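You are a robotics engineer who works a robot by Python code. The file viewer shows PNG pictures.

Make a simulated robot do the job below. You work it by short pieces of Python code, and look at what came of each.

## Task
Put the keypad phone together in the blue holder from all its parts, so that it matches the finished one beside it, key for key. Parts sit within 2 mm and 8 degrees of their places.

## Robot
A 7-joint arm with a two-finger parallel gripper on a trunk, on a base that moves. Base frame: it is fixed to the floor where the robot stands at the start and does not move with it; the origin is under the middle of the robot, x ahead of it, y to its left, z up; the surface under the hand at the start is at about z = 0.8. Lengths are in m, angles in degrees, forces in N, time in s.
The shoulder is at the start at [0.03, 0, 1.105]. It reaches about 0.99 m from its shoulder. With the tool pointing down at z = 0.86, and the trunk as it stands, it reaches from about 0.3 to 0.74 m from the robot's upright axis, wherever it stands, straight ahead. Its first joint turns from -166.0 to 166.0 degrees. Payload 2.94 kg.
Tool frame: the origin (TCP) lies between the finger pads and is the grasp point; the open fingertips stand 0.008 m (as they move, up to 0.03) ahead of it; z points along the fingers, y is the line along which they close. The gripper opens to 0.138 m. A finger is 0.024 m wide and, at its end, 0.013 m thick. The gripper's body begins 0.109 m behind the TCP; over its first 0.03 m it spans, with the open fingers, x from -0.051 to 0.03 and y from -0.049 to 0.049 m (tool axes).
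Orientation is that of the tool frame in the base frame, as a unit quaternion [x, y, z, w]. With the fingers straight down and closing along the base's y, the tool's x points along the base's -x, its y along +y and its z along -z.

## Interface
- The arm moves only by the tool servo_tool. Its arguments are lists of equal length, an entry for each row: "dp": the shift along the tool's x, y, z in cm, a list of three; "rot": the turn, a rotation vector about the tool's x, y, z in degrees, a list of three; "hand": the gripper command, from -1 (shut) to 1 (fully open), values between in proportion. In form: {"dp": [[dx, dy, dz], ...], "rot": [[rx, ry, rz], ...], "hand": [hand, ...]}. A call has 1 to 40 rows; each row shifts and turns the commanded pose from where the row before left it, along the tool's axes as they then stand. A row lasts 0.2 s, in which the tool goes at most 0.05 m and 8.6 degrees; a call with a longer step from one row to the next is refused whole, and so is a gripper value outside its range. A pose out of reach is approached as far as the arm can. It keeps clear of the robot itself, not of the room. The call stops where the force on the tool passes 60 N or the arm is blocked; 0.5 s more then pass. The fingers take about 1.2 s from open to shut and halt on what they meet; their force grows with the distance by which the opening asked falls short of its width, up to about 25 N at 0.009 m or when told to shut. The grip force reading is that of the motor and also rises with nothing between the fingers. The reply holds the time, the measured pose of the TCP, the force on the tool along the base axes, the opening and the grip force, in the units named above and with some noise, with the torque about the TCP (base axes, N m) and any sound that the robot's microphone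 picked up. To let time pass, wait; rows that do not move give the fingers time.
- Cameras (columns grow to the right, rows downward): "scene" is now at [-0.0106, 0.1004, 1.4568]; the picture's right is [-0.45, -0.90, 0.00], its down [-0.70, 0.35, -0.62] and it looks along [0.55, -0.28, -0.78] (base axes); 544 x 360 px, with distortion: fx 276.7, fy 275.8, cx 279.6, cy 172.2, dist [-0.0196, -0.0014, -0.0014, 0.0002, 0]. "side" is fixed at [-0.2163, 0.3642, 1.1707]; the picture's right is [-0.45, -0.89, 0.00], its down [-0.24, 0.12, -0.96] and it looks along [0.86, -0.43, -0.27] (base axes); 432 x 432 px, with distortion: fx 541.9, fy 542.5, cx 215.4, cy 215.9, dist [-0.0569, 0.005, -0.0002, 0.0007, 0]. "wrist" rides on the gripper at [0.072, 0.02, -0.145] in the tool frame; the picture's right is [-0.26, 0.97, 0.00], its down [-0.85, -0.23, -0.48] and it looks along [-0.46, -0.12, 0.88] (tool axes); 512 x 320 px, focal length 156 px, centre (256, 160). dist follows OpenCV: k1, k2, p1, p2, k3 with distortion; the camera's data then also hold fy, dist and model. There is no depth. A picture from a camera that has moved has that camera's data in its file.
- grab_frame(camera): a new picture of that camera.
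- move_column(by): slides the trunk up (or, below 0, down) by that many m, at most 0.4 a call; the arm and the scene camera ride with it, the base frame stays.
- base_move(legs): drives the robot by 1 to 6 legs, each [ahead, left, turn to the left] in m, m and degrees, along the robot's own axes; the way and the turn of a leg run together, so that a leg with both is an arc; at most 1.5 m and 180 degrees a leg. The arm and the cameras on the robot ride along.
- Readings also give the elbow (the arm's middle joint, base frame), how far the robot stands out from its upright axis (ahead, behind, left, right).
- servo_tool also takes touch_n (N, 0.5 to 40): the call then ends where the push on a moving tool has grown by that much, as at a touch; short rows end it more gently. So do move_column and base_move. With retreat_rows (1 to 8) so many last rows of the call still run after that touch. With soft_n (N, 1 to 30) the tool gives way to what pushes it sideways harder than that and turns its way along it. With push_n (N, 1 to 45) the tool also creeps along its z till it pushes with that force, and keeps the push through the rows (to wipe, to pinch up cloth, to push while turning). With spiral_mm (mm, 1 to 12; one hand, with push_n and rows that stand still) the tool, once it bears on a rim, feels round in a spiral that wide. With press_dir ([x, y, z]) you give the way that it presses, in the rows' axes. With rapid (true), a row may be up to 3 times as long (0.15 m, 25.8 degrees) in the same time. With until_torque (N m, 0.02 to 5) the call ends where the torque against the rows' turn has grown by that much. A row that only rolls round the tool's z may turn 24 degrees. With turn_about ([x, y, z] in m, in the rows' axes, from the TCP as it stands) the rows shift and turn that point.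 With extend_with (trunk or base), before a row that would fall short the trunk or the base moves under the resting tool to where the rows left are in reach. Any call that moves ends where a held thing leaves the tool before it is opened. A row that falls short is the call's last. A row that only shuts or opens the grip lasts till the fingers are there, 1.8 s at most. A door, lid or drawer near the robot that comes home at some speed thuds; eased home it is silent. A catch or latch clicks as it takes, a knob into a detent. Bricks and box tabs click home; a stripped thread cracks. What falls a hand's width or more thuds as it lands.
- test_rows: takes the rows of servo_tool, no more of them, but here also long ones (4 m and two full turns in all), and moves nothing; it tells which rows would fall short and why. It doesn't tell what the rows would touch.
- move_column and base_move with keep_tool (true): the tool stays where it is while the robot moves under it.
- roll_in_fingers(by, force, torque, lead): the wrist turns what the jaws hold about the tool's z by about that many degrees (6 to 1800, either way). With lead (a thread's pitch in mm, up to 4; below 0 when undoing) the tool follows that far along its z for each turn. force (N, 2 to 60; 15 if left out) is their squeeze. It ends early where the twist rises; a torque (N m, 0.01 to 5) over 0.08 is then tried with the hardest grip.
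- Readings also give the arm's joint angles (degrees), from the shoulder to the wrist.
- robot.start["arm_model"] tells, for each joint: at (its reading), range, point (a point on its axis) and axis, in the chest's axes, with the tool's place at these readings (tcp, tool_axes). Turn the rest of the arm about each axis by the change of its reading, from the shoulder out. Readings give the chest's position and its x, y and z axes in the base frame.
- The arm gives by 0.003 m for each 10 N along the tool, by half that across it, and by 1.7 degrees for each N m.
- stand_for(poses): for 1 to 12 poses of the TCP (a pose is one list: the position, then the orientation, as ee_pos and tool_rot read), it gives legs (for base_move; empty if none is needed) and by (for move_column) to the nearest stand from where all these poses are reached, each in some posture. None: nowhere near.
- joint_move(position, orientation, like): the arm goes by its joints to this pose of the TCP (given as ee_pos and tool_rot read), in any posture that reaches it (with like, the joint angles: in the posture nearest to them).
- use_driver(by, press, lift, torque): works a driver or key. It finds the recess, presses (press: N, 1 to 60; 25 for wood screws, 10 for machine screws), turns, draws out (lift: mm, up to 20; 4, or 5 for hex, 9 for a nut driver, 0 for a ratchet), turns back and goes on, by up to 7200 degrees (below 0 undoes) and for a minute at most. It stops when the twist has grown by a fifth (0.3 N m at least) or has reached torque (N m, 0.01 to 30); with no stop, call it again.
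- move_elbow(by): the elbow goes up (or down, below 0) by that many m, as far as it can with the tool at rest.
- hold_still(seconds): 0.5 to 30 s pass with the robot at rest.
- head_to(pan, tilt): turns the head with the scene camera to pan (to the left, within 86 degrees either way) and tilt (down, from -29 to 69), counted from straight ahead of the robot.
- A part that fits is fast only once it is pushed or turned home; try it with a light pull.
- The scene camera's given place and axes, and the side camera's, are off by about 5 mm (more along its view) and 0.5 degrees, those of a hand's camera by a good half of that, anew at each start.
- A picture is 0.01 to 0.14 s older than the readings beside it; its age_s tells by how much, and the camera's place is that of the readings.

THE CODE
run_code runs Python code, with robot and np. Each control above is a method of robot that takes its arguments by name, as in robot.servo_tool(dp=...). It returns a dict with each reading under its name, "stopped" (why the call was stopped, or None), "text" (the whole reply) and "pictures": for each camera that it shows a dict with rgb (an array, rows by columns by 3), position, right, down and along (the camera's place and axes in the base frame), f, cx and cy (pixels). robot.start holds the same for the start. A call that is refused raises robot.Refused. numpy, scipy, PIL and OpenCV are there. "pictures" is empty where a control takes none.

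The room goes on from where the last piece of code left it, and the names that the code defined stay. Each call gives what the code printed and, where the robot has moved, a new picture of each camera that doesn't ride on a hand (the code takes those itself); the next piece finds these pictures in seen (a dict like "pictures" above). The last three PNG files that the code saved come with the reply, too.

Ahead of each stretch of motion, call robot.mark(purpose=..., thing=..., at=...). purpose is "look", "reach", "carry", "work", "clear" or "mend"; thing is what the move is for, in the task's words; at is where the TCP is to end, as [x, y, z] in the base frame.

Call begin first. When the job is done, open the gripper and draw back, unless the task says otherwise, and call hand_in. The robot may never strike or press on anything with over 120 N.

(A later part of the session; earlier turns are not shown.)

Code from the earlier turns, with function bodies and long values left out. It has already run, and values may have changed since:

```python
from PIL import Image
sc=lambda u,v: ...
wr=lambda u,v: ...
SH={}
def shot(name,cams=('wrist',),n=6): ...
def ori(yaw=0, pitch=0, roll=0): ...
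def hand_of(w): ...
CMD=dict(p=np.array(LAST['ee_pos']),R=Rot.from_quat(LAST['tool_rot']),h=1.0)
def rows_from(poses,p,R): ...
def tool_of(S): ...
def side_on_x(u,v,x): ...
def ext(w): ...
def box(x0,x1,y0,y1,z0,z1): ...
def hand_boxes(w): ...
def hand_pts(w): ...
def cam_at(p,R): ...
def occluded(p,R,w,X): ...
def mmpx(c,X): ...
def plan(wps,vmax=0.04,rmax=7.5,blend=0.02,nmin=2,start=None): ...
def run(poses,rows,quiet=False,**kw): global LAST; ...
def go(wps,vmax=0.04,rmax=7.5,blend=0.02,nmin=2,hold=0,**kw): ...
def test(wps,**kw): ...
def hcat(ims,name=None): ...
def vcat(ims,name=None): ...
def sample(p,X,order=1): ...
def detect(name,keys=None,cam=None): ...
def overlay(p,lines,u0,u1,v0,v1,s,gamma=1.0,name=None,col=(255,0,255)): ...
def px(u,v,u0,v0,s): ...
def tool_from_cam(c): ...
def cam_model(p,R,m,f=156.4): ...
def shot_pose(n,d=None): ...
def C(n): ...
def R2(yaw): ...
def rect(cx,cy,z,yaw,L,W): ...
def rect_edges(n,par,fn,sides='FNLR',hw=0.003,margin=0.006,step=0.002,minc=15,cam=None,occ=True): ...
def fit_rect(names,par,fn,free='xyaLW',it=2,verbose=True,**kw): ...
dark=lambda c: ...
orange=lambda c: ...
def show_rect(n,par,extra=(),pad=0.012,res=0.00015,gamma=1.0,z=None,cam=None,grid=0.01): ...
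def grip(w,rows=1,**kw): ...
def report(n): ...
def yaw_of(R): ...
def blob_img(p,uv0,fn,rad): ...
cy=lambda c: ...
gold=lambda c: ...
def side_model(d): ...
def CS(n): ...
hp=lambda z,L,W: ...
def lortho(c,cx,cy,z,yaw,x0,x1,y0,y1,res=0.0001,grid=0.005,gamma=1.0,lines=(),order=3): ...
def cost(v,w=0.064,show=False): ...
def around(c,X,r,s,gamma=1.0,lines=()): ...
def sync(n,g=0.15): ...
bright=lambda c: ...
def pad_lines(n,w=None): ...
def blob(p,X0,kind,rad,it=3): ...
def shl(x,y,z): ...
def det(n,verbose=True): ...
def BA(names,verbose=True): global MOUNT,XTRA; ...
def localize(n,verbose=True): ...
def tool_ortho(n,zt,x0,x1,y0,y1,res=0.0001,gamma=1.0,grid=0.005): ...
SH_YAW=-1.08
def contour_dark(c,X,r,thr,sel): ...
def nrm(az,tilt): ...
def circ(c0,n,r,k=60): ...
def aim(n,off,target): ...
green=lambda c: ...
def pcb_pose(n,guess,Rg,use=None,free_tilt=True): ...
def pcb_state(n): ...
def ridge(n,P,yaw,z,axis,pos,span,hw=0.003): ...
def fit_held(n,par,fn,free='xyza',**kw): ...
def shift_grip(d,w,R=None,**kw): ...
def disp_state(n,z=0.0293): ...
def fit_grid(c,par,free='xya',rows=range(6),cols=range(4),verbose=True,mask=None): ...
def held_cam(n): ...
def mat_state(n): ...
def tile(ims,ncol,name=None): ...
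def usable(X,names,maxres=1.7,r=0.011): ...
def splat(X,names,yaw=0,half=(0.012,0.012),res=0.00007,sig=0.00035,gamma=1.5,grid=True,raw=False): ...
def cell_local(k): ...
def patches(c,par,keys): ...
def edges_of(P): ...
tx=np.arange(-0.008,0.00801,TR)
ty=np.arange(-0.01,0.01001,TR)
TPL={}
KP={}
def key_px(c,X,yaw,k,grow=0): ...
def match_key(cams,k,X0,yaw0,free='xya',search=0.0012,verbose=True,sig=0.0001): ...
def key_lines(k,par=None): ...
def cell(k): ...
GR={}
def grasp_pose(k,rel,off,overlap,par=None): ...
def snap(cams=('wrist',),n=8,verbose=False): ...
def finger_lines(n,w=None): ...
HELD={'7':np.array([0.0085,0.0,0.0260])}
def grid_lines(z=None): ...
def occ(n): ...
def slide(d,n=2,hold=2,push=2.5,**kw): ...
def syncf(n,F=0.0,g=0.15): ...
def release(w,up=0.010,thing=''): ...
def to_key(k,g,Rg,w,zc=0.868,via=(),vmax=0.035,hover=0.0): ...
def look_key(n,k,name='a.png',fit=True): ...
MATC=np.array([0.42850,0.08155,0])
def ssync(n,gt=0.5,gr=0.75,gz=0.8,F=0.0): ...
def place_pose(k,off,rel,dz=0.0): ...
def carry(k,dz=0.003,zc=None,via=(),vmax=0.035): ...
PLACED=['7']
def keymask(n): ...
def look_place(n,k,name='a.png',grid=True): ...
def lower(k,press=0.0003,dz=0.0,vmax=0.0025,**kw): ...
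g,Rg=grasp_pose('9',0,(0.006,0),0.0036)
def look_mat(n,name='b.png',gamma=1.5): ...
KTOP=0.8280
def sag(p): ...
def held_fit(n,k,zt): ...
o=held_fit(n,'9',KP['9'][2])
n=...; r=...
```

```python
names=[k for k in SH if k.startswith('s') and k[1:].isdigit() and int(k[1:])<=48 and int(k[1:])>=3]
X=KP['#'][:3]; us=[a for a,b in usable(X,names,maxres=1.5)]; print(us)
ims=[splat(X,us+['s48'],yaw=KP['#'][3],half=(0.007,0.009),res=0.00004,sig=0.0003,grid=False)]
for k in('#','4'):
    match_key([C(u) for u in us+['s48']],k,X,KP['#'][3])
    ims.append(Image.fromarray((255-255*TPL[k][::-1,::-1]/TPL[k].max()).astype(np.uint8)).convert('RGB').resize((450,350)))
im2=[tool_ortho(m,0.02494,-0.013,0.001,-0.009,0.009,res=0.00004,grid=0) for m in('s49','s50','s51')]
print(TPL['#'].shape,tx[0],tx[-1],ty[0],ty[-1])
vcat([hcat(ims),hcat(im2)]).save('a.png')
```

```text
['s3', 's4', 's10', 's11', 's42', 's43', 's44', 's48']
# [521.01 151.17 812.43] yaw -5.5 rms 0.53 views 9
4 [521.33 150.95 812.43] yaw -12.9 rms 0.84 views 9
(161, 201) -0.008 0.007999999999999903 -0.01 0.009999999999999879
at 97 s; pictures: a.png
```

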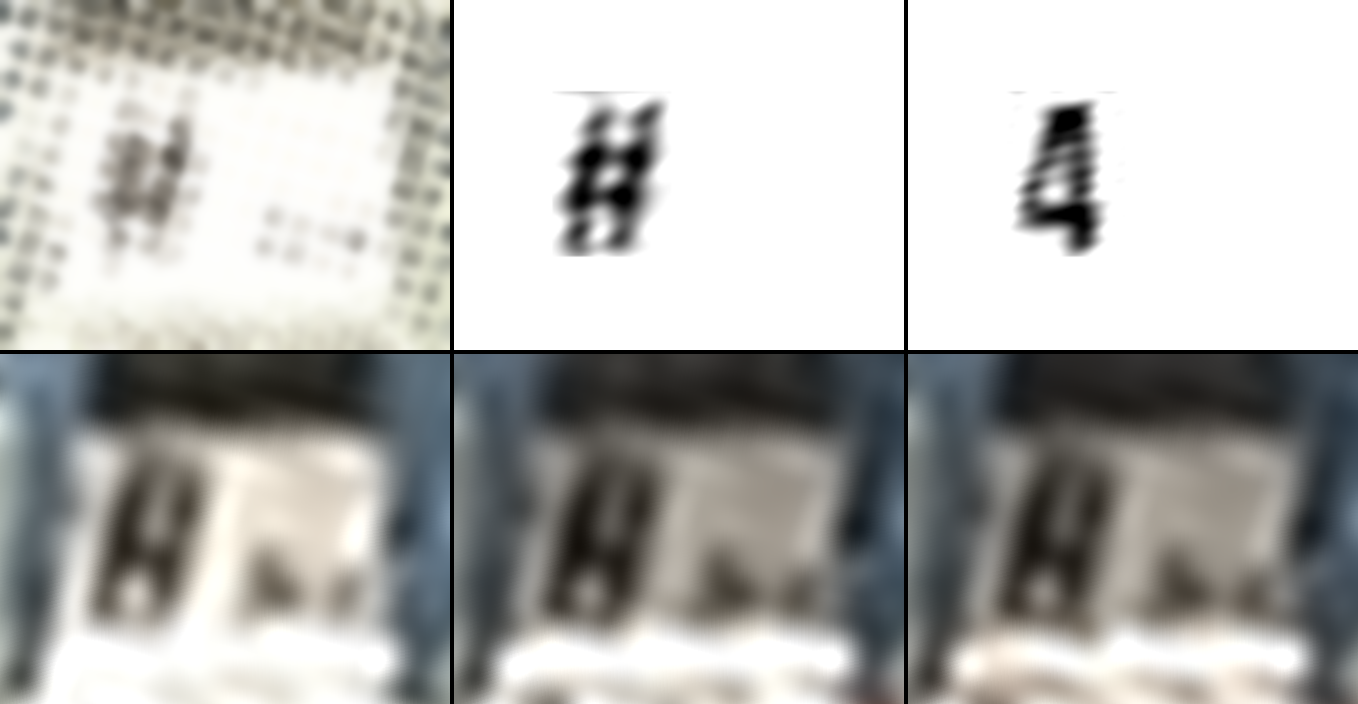

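```python
def lower(k,press=0.0003,dz=0.0,vmax=0.0025,**kw):
    pp,Rp=place_pose(k,HELD[k],GR[k]['rel'],dz-press); z0=CMD['p'][2]; z1=min(z0,max(pp[2]+0.0028,z0-0.0012))
    m=int(np.ceil((z1-pp[2])/0.0018))+0
    poses=[(np.r_[pp[:2],z],CMD['R'],CMD['h']) for z in np.r_[np.linspace(z1,pp[2],m+1),pp[2],pp[2]]]
    return run(poses,rows_from(poses,CMD['p'],CMD['R']),quiet=True,**kw)
ssync('s54',gz=0.6)
r=lower('9')
n=snap(verbose=True); look_place(n,'9')
```

```text
err xyz [-0.51 -0.74 -0.71] rad/tan -0.75 -0.49 [ 0.05  0.08 -0.  ]
t=97.6 rows=5 ee=[0.4225, 0.0644, 0.8553] err_mm=[ 0.7 -0.2  1.7] err_deg=[-0.01 -0.13  0.05] F=[0.3, 1.2, 0.1] T=[0.03, -0.01, -0.02] w=0.0141 gf=10.6 stop=None mean force: [0.13, 0.24, -0.37] joints allow a turn about the tool's z of: [210.0, -260.0]
loc s55 11 med px 0.03 [-0.01 -0.18 -0.33] [ 0.01  0.   -0.04]
s55 vision [421.98  64.9  854.34] [ 0.05  0.02 -1.09] | cam reading [421.99  65.08 854.67] [ 0.04  0.01 -1.05] | ee [422.5  64.4 855.3] [ 0.   -0.11 -1.03]
grid [428.5   81.46 821.7 ] -1.04 n 0 1 mad 0.0
   # [-0.43  0.17] -2.0 0.32;
held 9 fit in tool [ 6.23  0.2  25.86] yaw -2.5 rms 0.42 | model minus cell [0.2  0.35 0.48]
at 98 s; pictures: scene, side, a.png
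```

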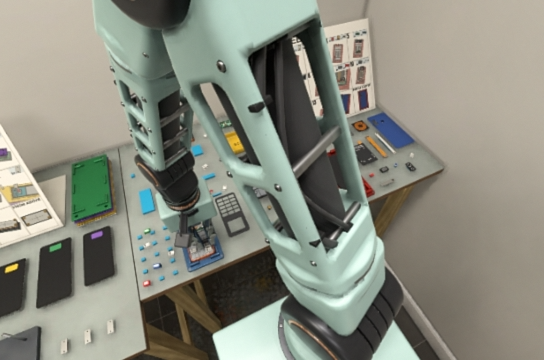

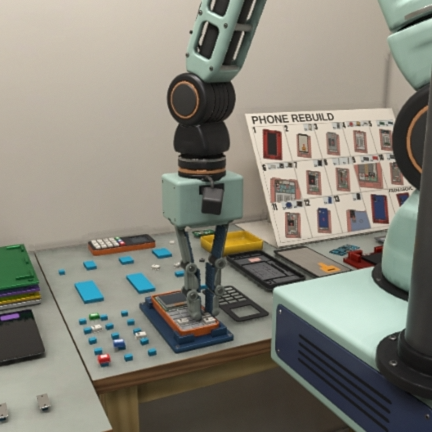

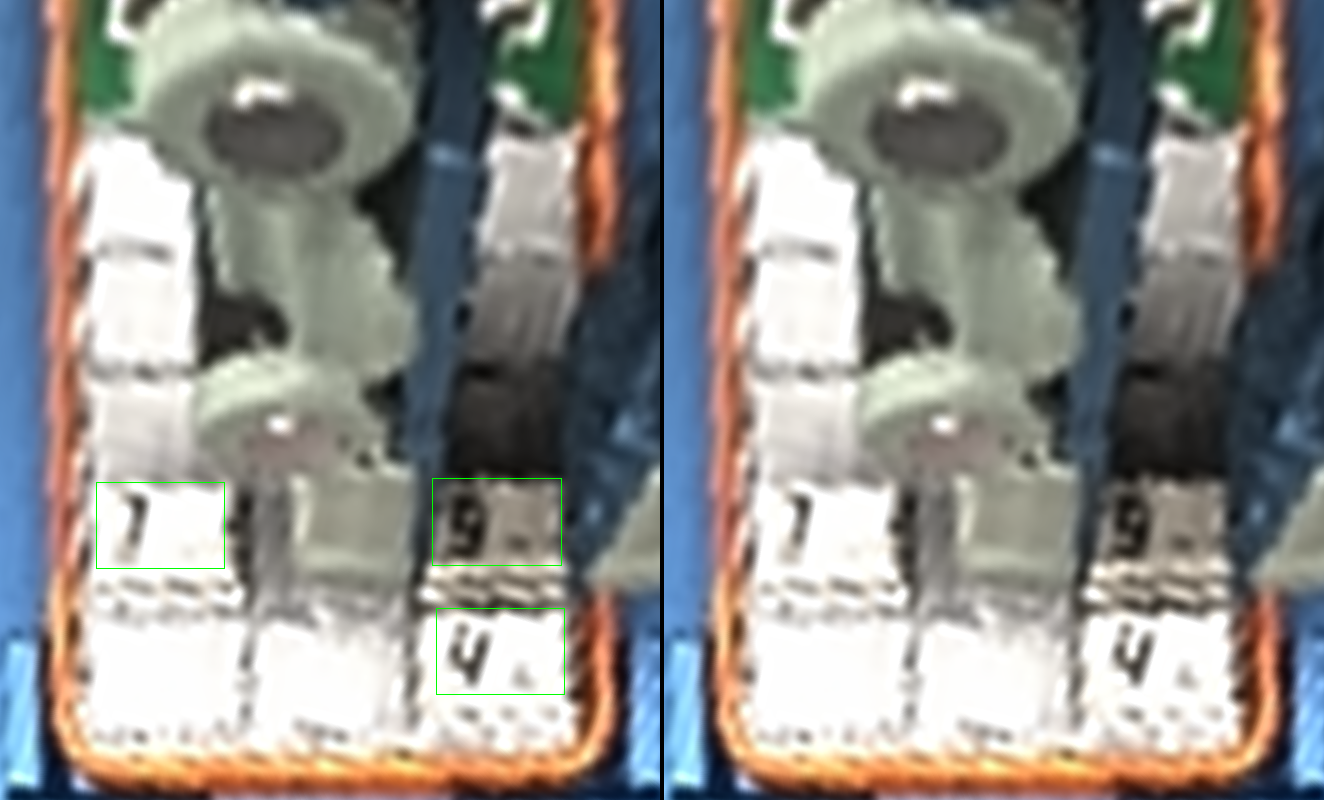

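```python
ssync.__defaults__=(0.35,0.45,0.7,0.0)
def sag(p): d=np.array(p)-CMD['p']; return np.array([0,0,0.004*np.clip(d[0],-0.13,0.13)+0.001*np.clip(d[1],-0.15,0.15)])
ssync('s55'); PLACED.append('9')
release(0.018,thing='key 9')
g,Rg=grasp_pose('6',0,(0.0058,0),0.0025); print(g)
r=to_key('6',g,Rg,0.019,hover=0.005)
n=snap(verbose=True); look_key(n,'6'); look_mat(n)
overlay(C(n),[],0,512,0,320,2.5,gamma=1.6).save('c.png')
```

```text
err xyz [0.2  0.33 0.78] rad/tan 0.31 0.22 [ 0.05  0.   -0.01]
t=98.2 rows=1 ee=[0.4225, 0.0644, 0.8548] err_mm=[ 0.6 -0.3  0.7] err_deg=[-0.02 -0.13  0.05] F=[-0.6, -0.3, -0.1] T=[-0.03, -0.02, 0.0] w=0.0178 gf=0.0 stop=None mean force: [0.36, 0.46, 0.06] joints allow a turn about the tool's z of: [210.0, -260.0]
[ 0.57336545 -0.03576565  0.83224789]
t=102.3 rows=18 ee=[0.5732, -0.0342, 0.8387] err_mm=[-0.2  1.6  1. ] err_deg=[ 0.13  0.22 -0.06] F=[-0.2, -0.1, 0.2] T=[-0.01, 0.01, -0.02] w=0.0183 gf=0.0 stop=None joints allow a turn about the tool's z of: [110.0, -340.0]
loc s56 11 med px 0.05 [-1.4  -0.05 -1.61] [-0.09 -0.09  0.04]
s56 vision [573.51 -34.83 838.02] [  -0.01    0.15 -112.5 ] | cam reading [574.9  -34.78 839.63] [  -0.03    0.31 -112.54] | ee [573.2 -34.2 838.7] [  -0.14    0.27 -112.59]
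6 [575.6  -30.39 805.65] yaw -114.4 rms 0.34 views 1
KP in tool [ 4.84  0.29 32.38] overlap -3.28
grid [428.08  81.55 821.7 ] -1.07 n 13 6 mad 0.06
   7 [-0.38  0.25] -3.8 0.74;   # [0.13 1.19] -8.7 0.76;   9 [-0.58 -0.08] -0.4 0.65;
at 102 s; pictures: scene, side, a.png, b.png, c.png
```

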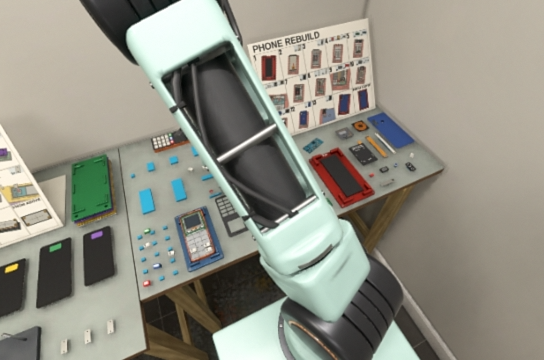

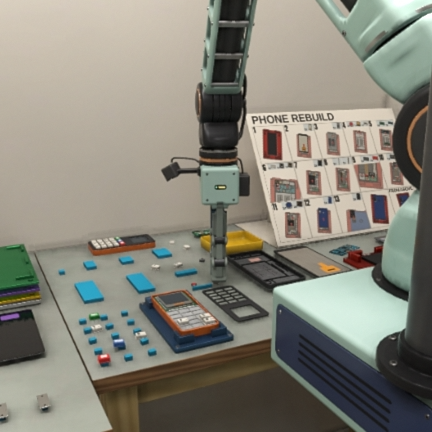

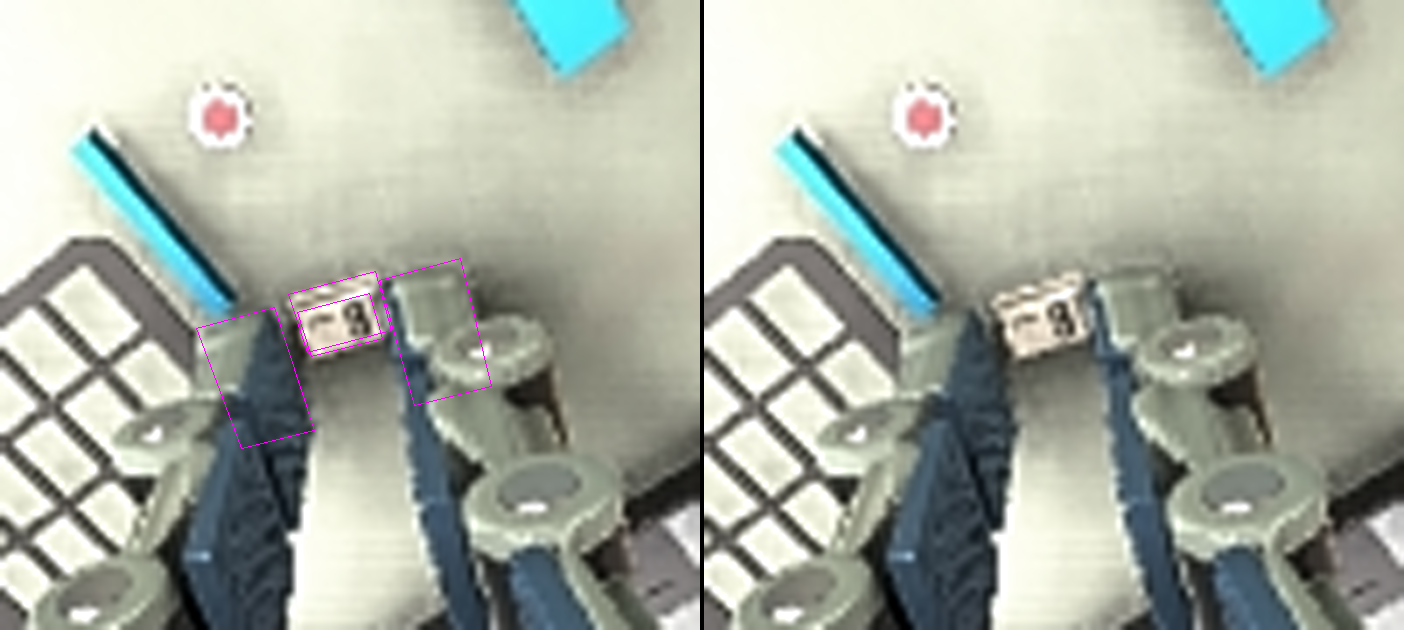

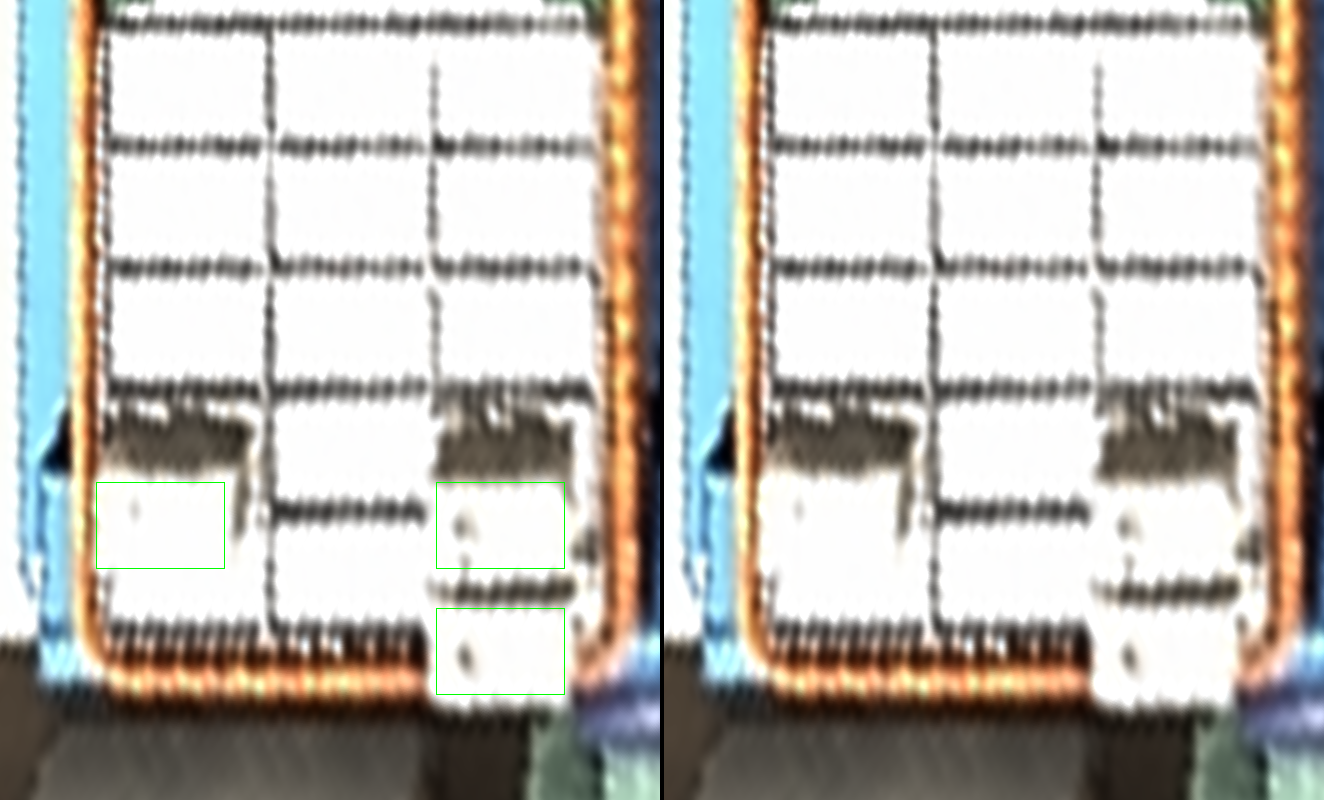

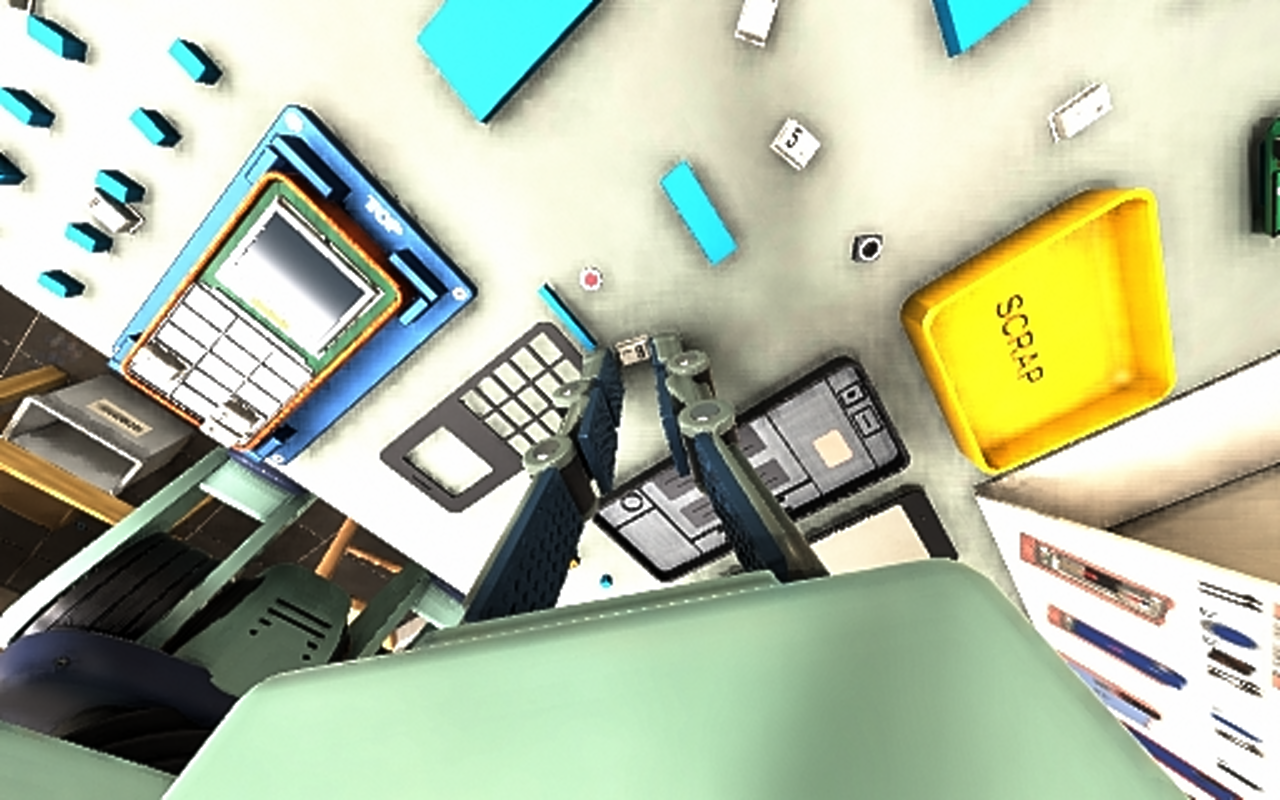

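```python
def foot(g,Rg,w,z):
    L=[g+Rg.apply([[0.012,s*w/2,0],[0.012,s*(w/2+0.0138),0],[-0.012,s*(w/2+0.0138),0],[-0.012,s*w/2,0],[0.012,s*w/2,0]]) for s in(1,-1)]
    for l in L: l[:,2]=z
    return L
ims=[]
for m in ('s56','s47','s48'):
    for z in (0.8058,):
        ims.append(lortho(C(m),0.57,-0.025,z,0,-0.035,0.035,-0.035,0.035,res=0.00015,grid=0.005,gamma=1.3,lines=foot(g,Rg,0.0183,z)))
im2=[lortho(C(m),0.57,-0.025,0.8015,0,-0.035,0.035,-0.035,0.035,res=0.00015,grid=0.005,gamma=1.3,lines=foot(g,Rg,0.0183,0.8015)) for m in ('s56','s47','s48')]
vcat([hcat(ims),hcat(im2)]).save('a.png')
```

```text
at 102 s; pictures: a.png
```

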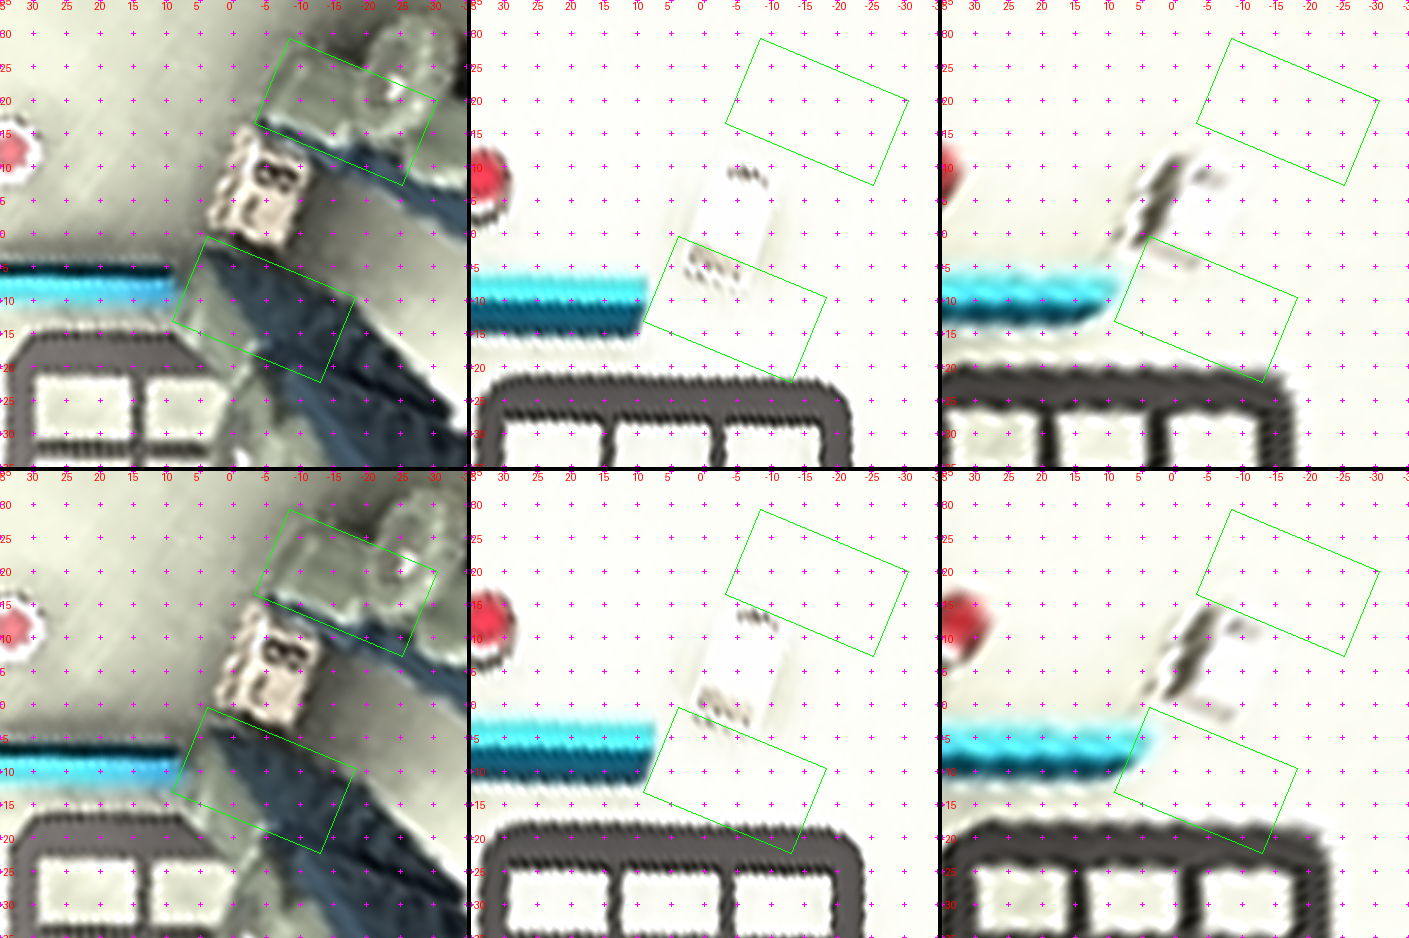

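```python
g,Rg=grasp_pose('6',0,(0.007,0),0.0028)
ssync('s56',gt=0.5,gr=0.6)
r=go([(np.r_[g[:2],CMD['p'][2]-0.0015],None,None),(g,None,None)],vmax=0.005,blend=0.001,touch_n=2.5,quiet=True)
n=snap(verbose=True); look_key(n,'6',fit=False)
p,R=shot_pose(n); o=R.inv().apply(KP['6'][:3]-p)
if not r['stopped'] and abs(o[1])<0.001 and 0.0255<o[2]<0.027:
    r=grip(0.0095); n=snap(verbose=True); look_key(n,'6',fit=False); o=held_fit(n,'6',KP['6'][2])
```

```text
err xyz [0.14 0.93 0.36] rad/tan 0.21 0.92 [0.11 0.08 0.03]
t=103.4 rows=4 ee=[0.5739, -0.0359, 0.8321] err_mm=[1.  1.  0.2] err_deg=[ 0.21  0.27 -0.06] F=[-1.4, -0.6, 0.3] T=[0.0, -0.01, 0.01] w=0.0183 gf=0.1 stop=None joints allow a turn about the tool's z of: [110.0, -340.0]
loc s57 10 med px 0.11 [-0.35  0.74 -0.45] [-0.03 -0.06  0.02]
s57 vision [573.11 -36.64 832.68] [   0.05    0.11 -112.51] | cam reading [573.46 -37.38 833.13] [   0.01    0.17 -112.53] | ee [573.9 -35.9 832.1] [  -0.14    0.41 -112.59]
KP in tool [ 6.67 -0.07 27.05] overlap 2.07
at 103 s; pictures: scene, side, a.png
```

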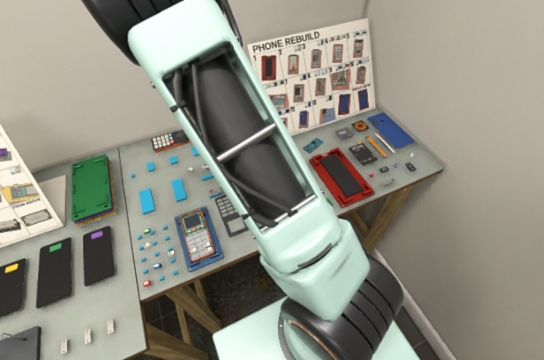

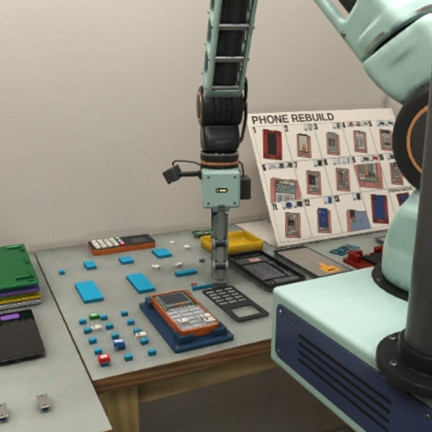

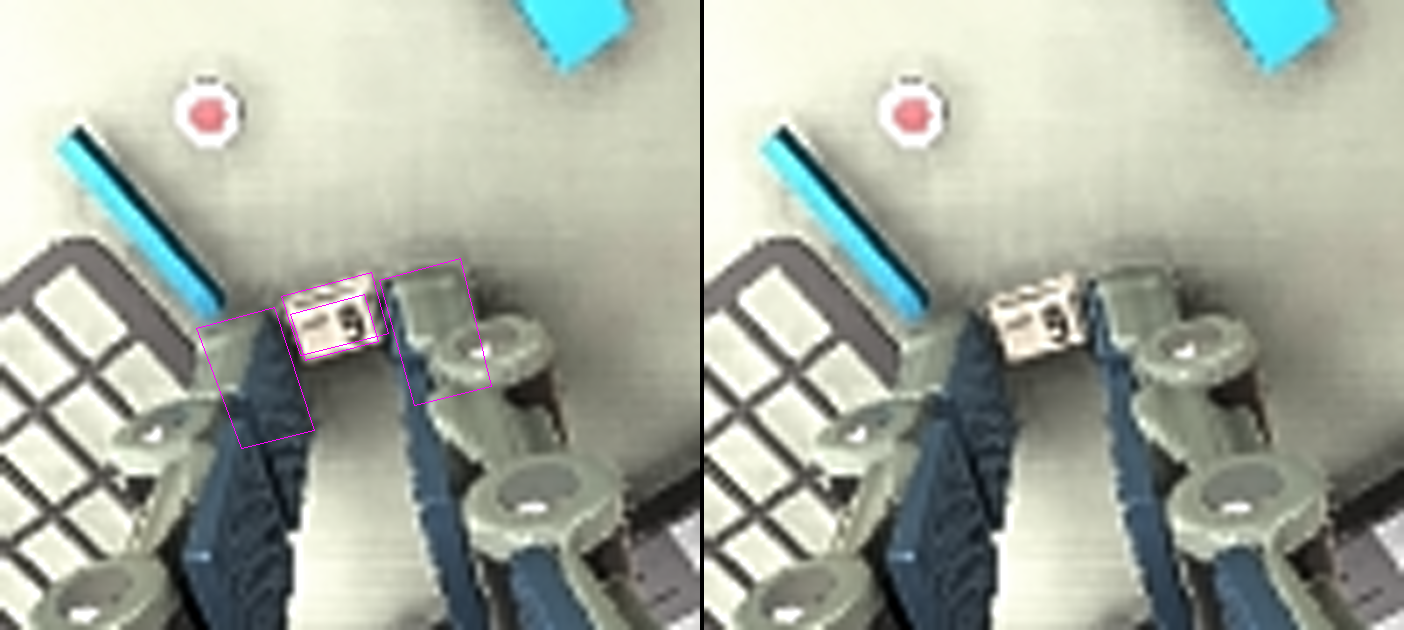

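```python
r=grip(0.0095); n=snap(verbose=True); look_key(n,'6',fit=False); o=held_fit(n,'6',KP['6'][2])
```

```text
t=104.0 rows=1 ee=[0.5739, -0.0367, 0.8334] err_mm=[1.  0.2 1.5] err_deg=[ 0.17  0.12 -0.06] F=[0.7, 0.3, 2.5] T=[0.05, -0.01, 0.01] w=0.0113 gf=5.0 stop=None mean force: [-0.27, -0.31, 1.36] joints allow a turn about the tool's z of: [110.0, -340.0]
loc s58 11 med px 0.06 [-0.93  0.38  0.05] [-0.01 -0.05  0.1 ]
s58 vision [573.15 -36.56 833.79] [   0.15    0.11 -112.51] | cam reading [574.08 -36.94 833.73] [   0.11    0.15 -112.61] | ee [573.9 -36.7 833.4] [   0.      0.27 -112.59]
KP in tool [ 6.54 -0.1  28.16] overlap 0.96
6 [575.37 -31.44 805.65] yaw -109.9 rms 0.48 views 1
in tool [ 5.5   0.09 28.16]
at 104 s; pictures: scene, side, a.png
```

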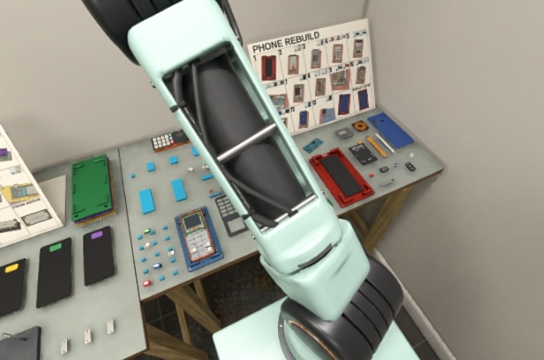

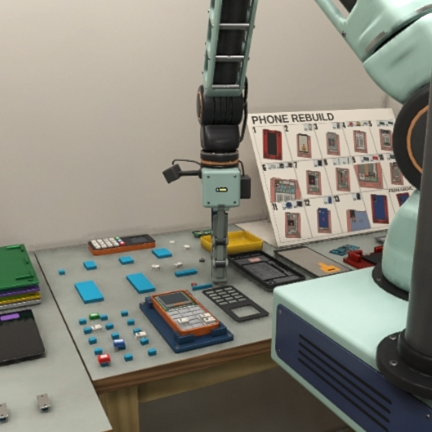

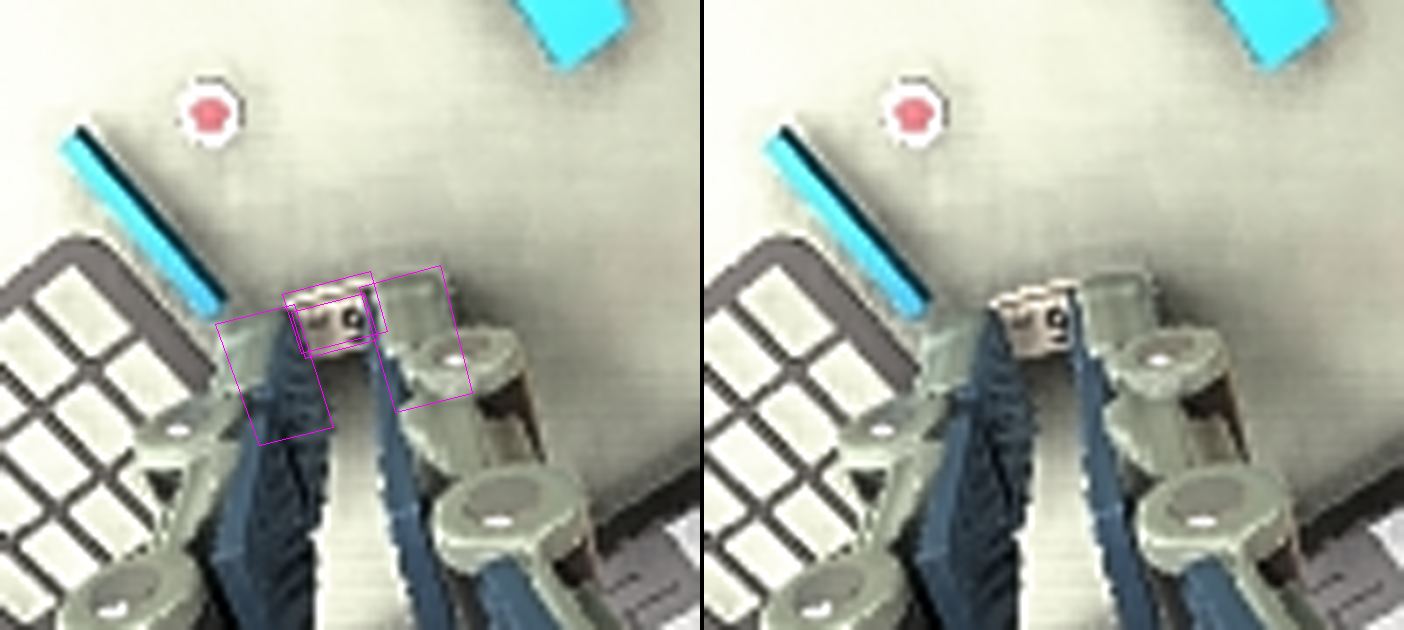

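```python
p0=CMD['p'].copy(); t=p0+[0,0,-0.0017]
robot.mark(purpose='mend',thing='key 6',at=[0.5731,-0.0366,0.8310])
poses=[(p0,CMD['R'],hand_of(0.0185)),(t,CMD['R'],hand_of(0.0185)),(t,CMD['R'],hand_of(0.0185))]
r=run(poses,rows_from(poses,CMD['p'],CMD['R']),quiet=True)
n=snap(verbose=True); look_key(n,'6')
```

```text
t=105.0 rows=3 ee=[0.574, -0.0365, 0.8306] err_mm=[1.1 0.4 0.4] err_deg=[ 0.17  0.12 -0.06] F=[-0.2, -0.2, -0.3] T=[0.0, 0.01, -0.01] w=0.0184 gf=0.0 stop=None joints allow a turn about the tool's z of: [110.0, -340.0]
loc s59 10 med px 0.06 [-0.72 -0.81  0.43] [-0.07 -0.06  0.03]
s59 vision [573.14 -36.64 831.02] [   0.12    0.14 -112.5 ] | cam reading [573.86 -35.84 830.6 ] [   0.11    0.24 -112.53] | ee [574.  -36.5 830.6] [   0.      0.27 -112.59]
6 [575.44 -31.05 805.65] yaw -109.6 rms 0.22 views 1
KP in tool [ 6.63 -0.11 25.4 ] overlap 3.72
at 105 s; pictures: scene, side, a.png
```

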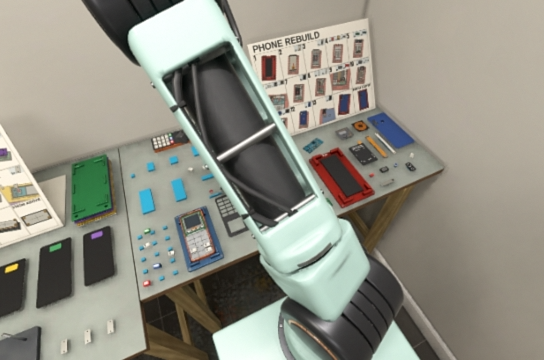

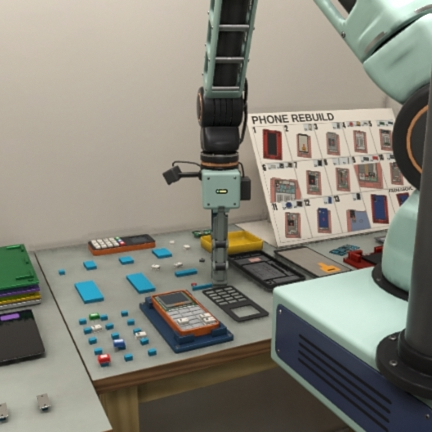

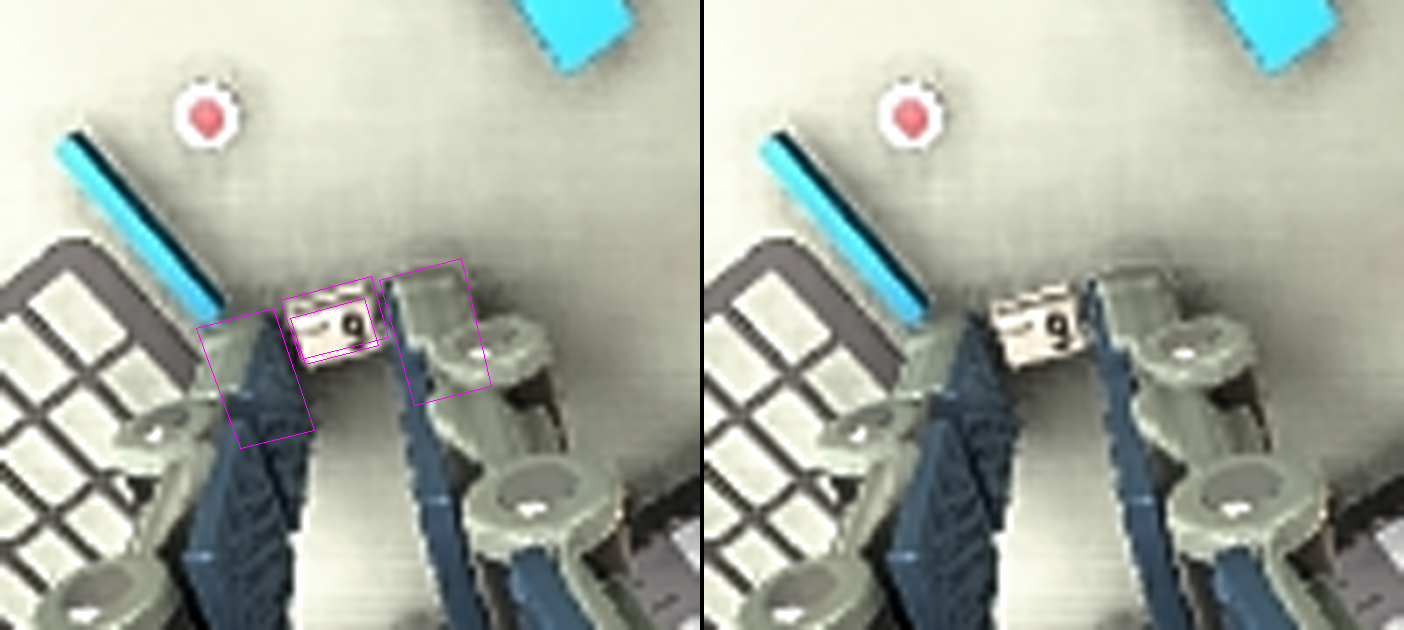

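```python
KP['6'][:2]=[0.57544,-0.03105]
r=grip(0.0095); n=snap(verbose=True); look_key(n,'6',fit=False); o=held_fit(n,'6',KP['6'][2])
HELD['6']=np.array([o[0],0.0001,o[2]])
if 0.0135<r['grip_width']<0.0152 and r['gripper_force']>8:
    ssync(n); r=carry('6',dz=0.0035); n=snap(verbose=True); look_place(n,'6','b.png')
```

```text
t=105.6 rows=1 ee=[0.574, -0.0365, 0.8306] err_mm=[1.1 0.4 0.4] err_deg=[ 0.17  0.12 -0.06] F=[-0.2, -0.1, 0.2] T=[-0.02, 0.0, -0.03] w=0.0137 gf=12.0 stop=None mean force: [-0.02, 0.23, 0.31] joints allow a turn about the tool's z of: [110.0, -340.0]
loc s60 11 med px 0.07 [-0.78 -0.74  0.38] [-0.06 -0.06  0.02]
s60 vision [573.18 -36.67 830.98] [   0.14    0.14 -112.51] | cam reading [573.96 -35.93 830.6 ] [   0.11    0.24 -112.53] | ee [574.  -36.5 830.6] [   0.      0.27 -112.59]
KP in tool [ 5.98 -0.05 25.35] overlap 3.77
6 [575.56 -31.33 805.65] yaw -114.2 rms 0.33 views 1
in tool [ 5.76  0.16 25.35]
err xyz [0.28 0.2  0.73] rad/tan 0.29 0.18 [ 0.15 -0.04  0.02]
t=109.8 rows=19 ee=[0.4342, 0.0639, 0.8573] err_mm=[ 0.3 -0.4  0.9] err_deg=[ 0.    0.11 -0.07] F=[0.8, 0.5, 0.1] T=[0.02, 0.02, -0.01] w=0.0137 gf=12.2 stop=None joints allow a turn about the tool's z of: [210.0, -260.0]
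loc s61 12 med px 0.03 [ 0.36 -0.03 -0.21] [-0.    0.    0.06]
s61 vision [434.57  63.88 856.01] [ 0.06  0.21 -1.19] | cam reading [434.22  63.91 856.22] [ 0.07  0.21 -1.25] | ee [434.2  63.9 857.3] [ 0.    0.11 -1.15]
grid [428.13  81.38 821.7 ] -1.08 n 2 1 mad 0.1
   7 [-0.36 -0.28] -6.0 0.16;   # [-0.13  0.05] 2.0 0.35;   9 [ 0.26 -0.06] 1.3 0.36;
held 6 fit in tool [ 5.93  0.08 25.35] yaw 2.5 rms 0.38 | model minus cell [ 0.54 -0.42  2.68]
at 110 s; pictures: scene, side, a.png, b.png
```

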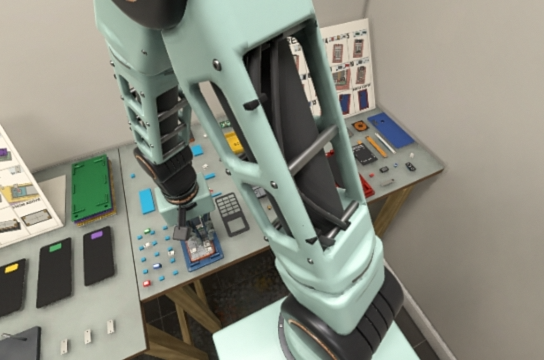

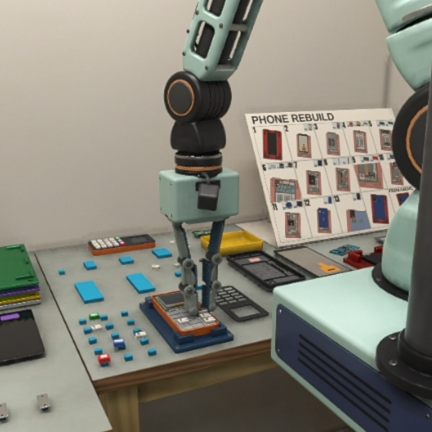

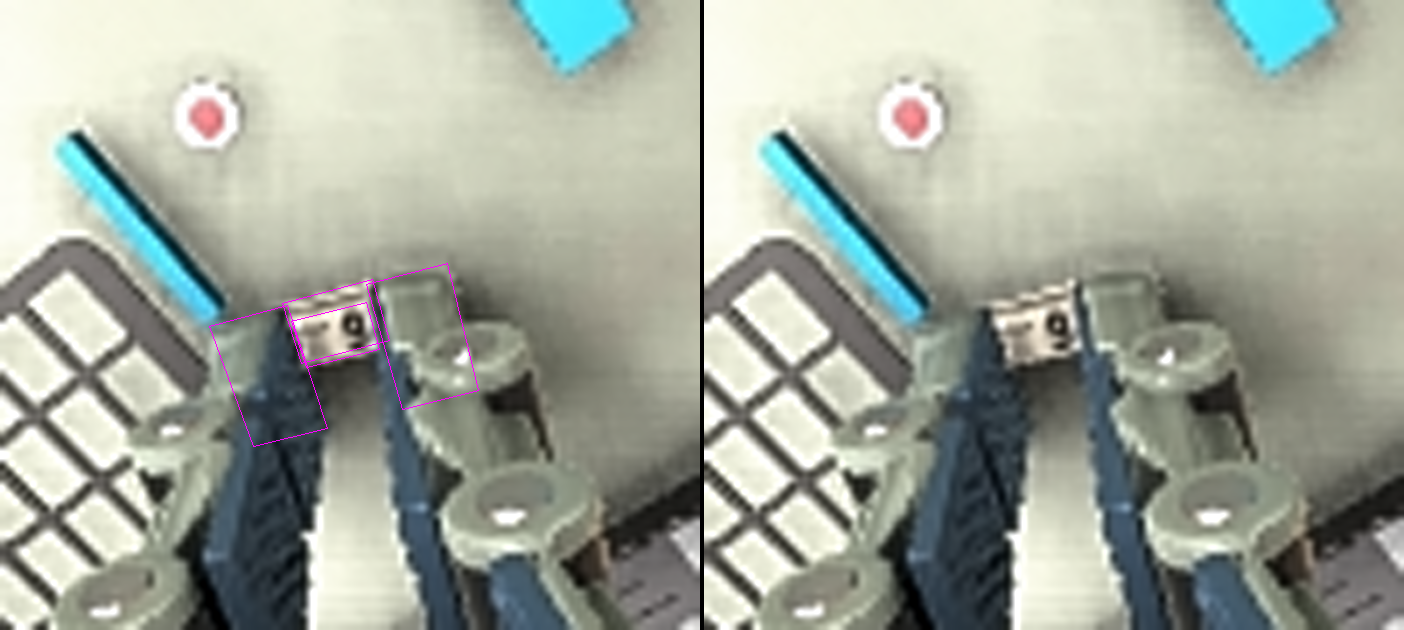

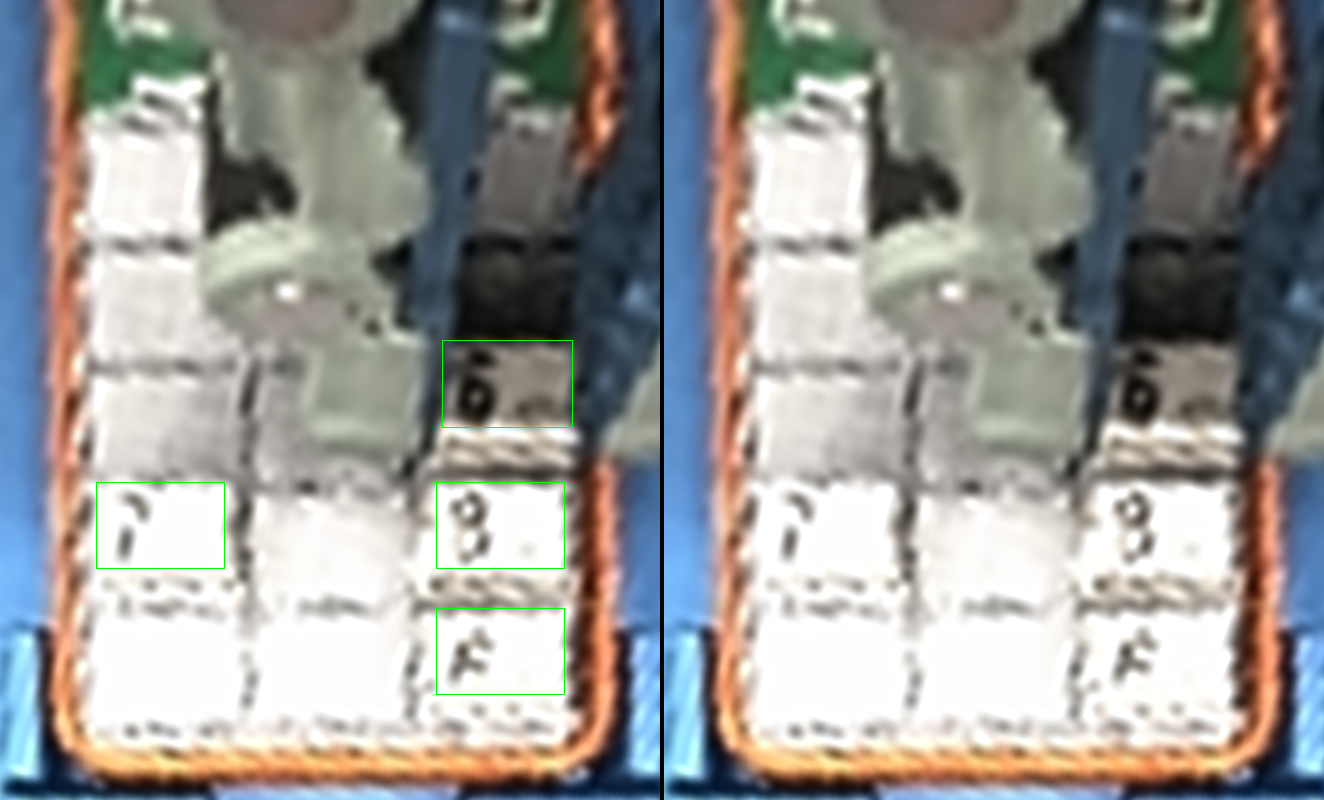

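```python
HELD['6'][0]=0.00585
ssync('s61')
r=lower('6',press=0.0006)
n=snap(verbose=True); look_place(n,'6')
```

```text
err xyz [ 0.63 -0.46 -0.42] rad/tan 0.42 -0.67 [ 0.06  0.21 -0.11]
t=110.9 rows=5 ee=[0.4354, 0.0644, 0.8534] err_mm=[1.4 0.1 0.7] err_deg=[-0.01  0.08 -0.05] F=[-0.2, 0.4, 0.6] T=[0.03, 0.01, 0.0] w=0.0137 gf=11.5 stop=None mean force: [-0.15, -0.07, 0.42] joints allow a turn about the tool's z of: [210.0, -260.0]
loc s62 12 med px 0.05 [-0.39 -0.62  0.54] [ 0.04 -0.03  0.01]
s62 vision [434.13  64.22 852.53] [ 0.04  0.14 -1.23] | cam reading [434.52  64.84 851.99] [-0.01  0.17 -1.24] | ee [435.4  64.4 853.4] [ 0.    0.11 -1.15]
grid [428.81  82.36 821.7 ] 0.89 n 1 1 mad 0.0
   7 [-0.19 -0.23] 4.1 0.16;   # [-0.26  0.15] -0.2 0.26;   9 [0.14 0.13] -1.9 0.29;
held 6 fit in tool [ 5.73  0.18 25.35] yaw -2.7 rms 0.37 | model minus cell [ 0.04 -0.1  -0.8 ]
at 111 s; pictures: scene, side, a.png
```

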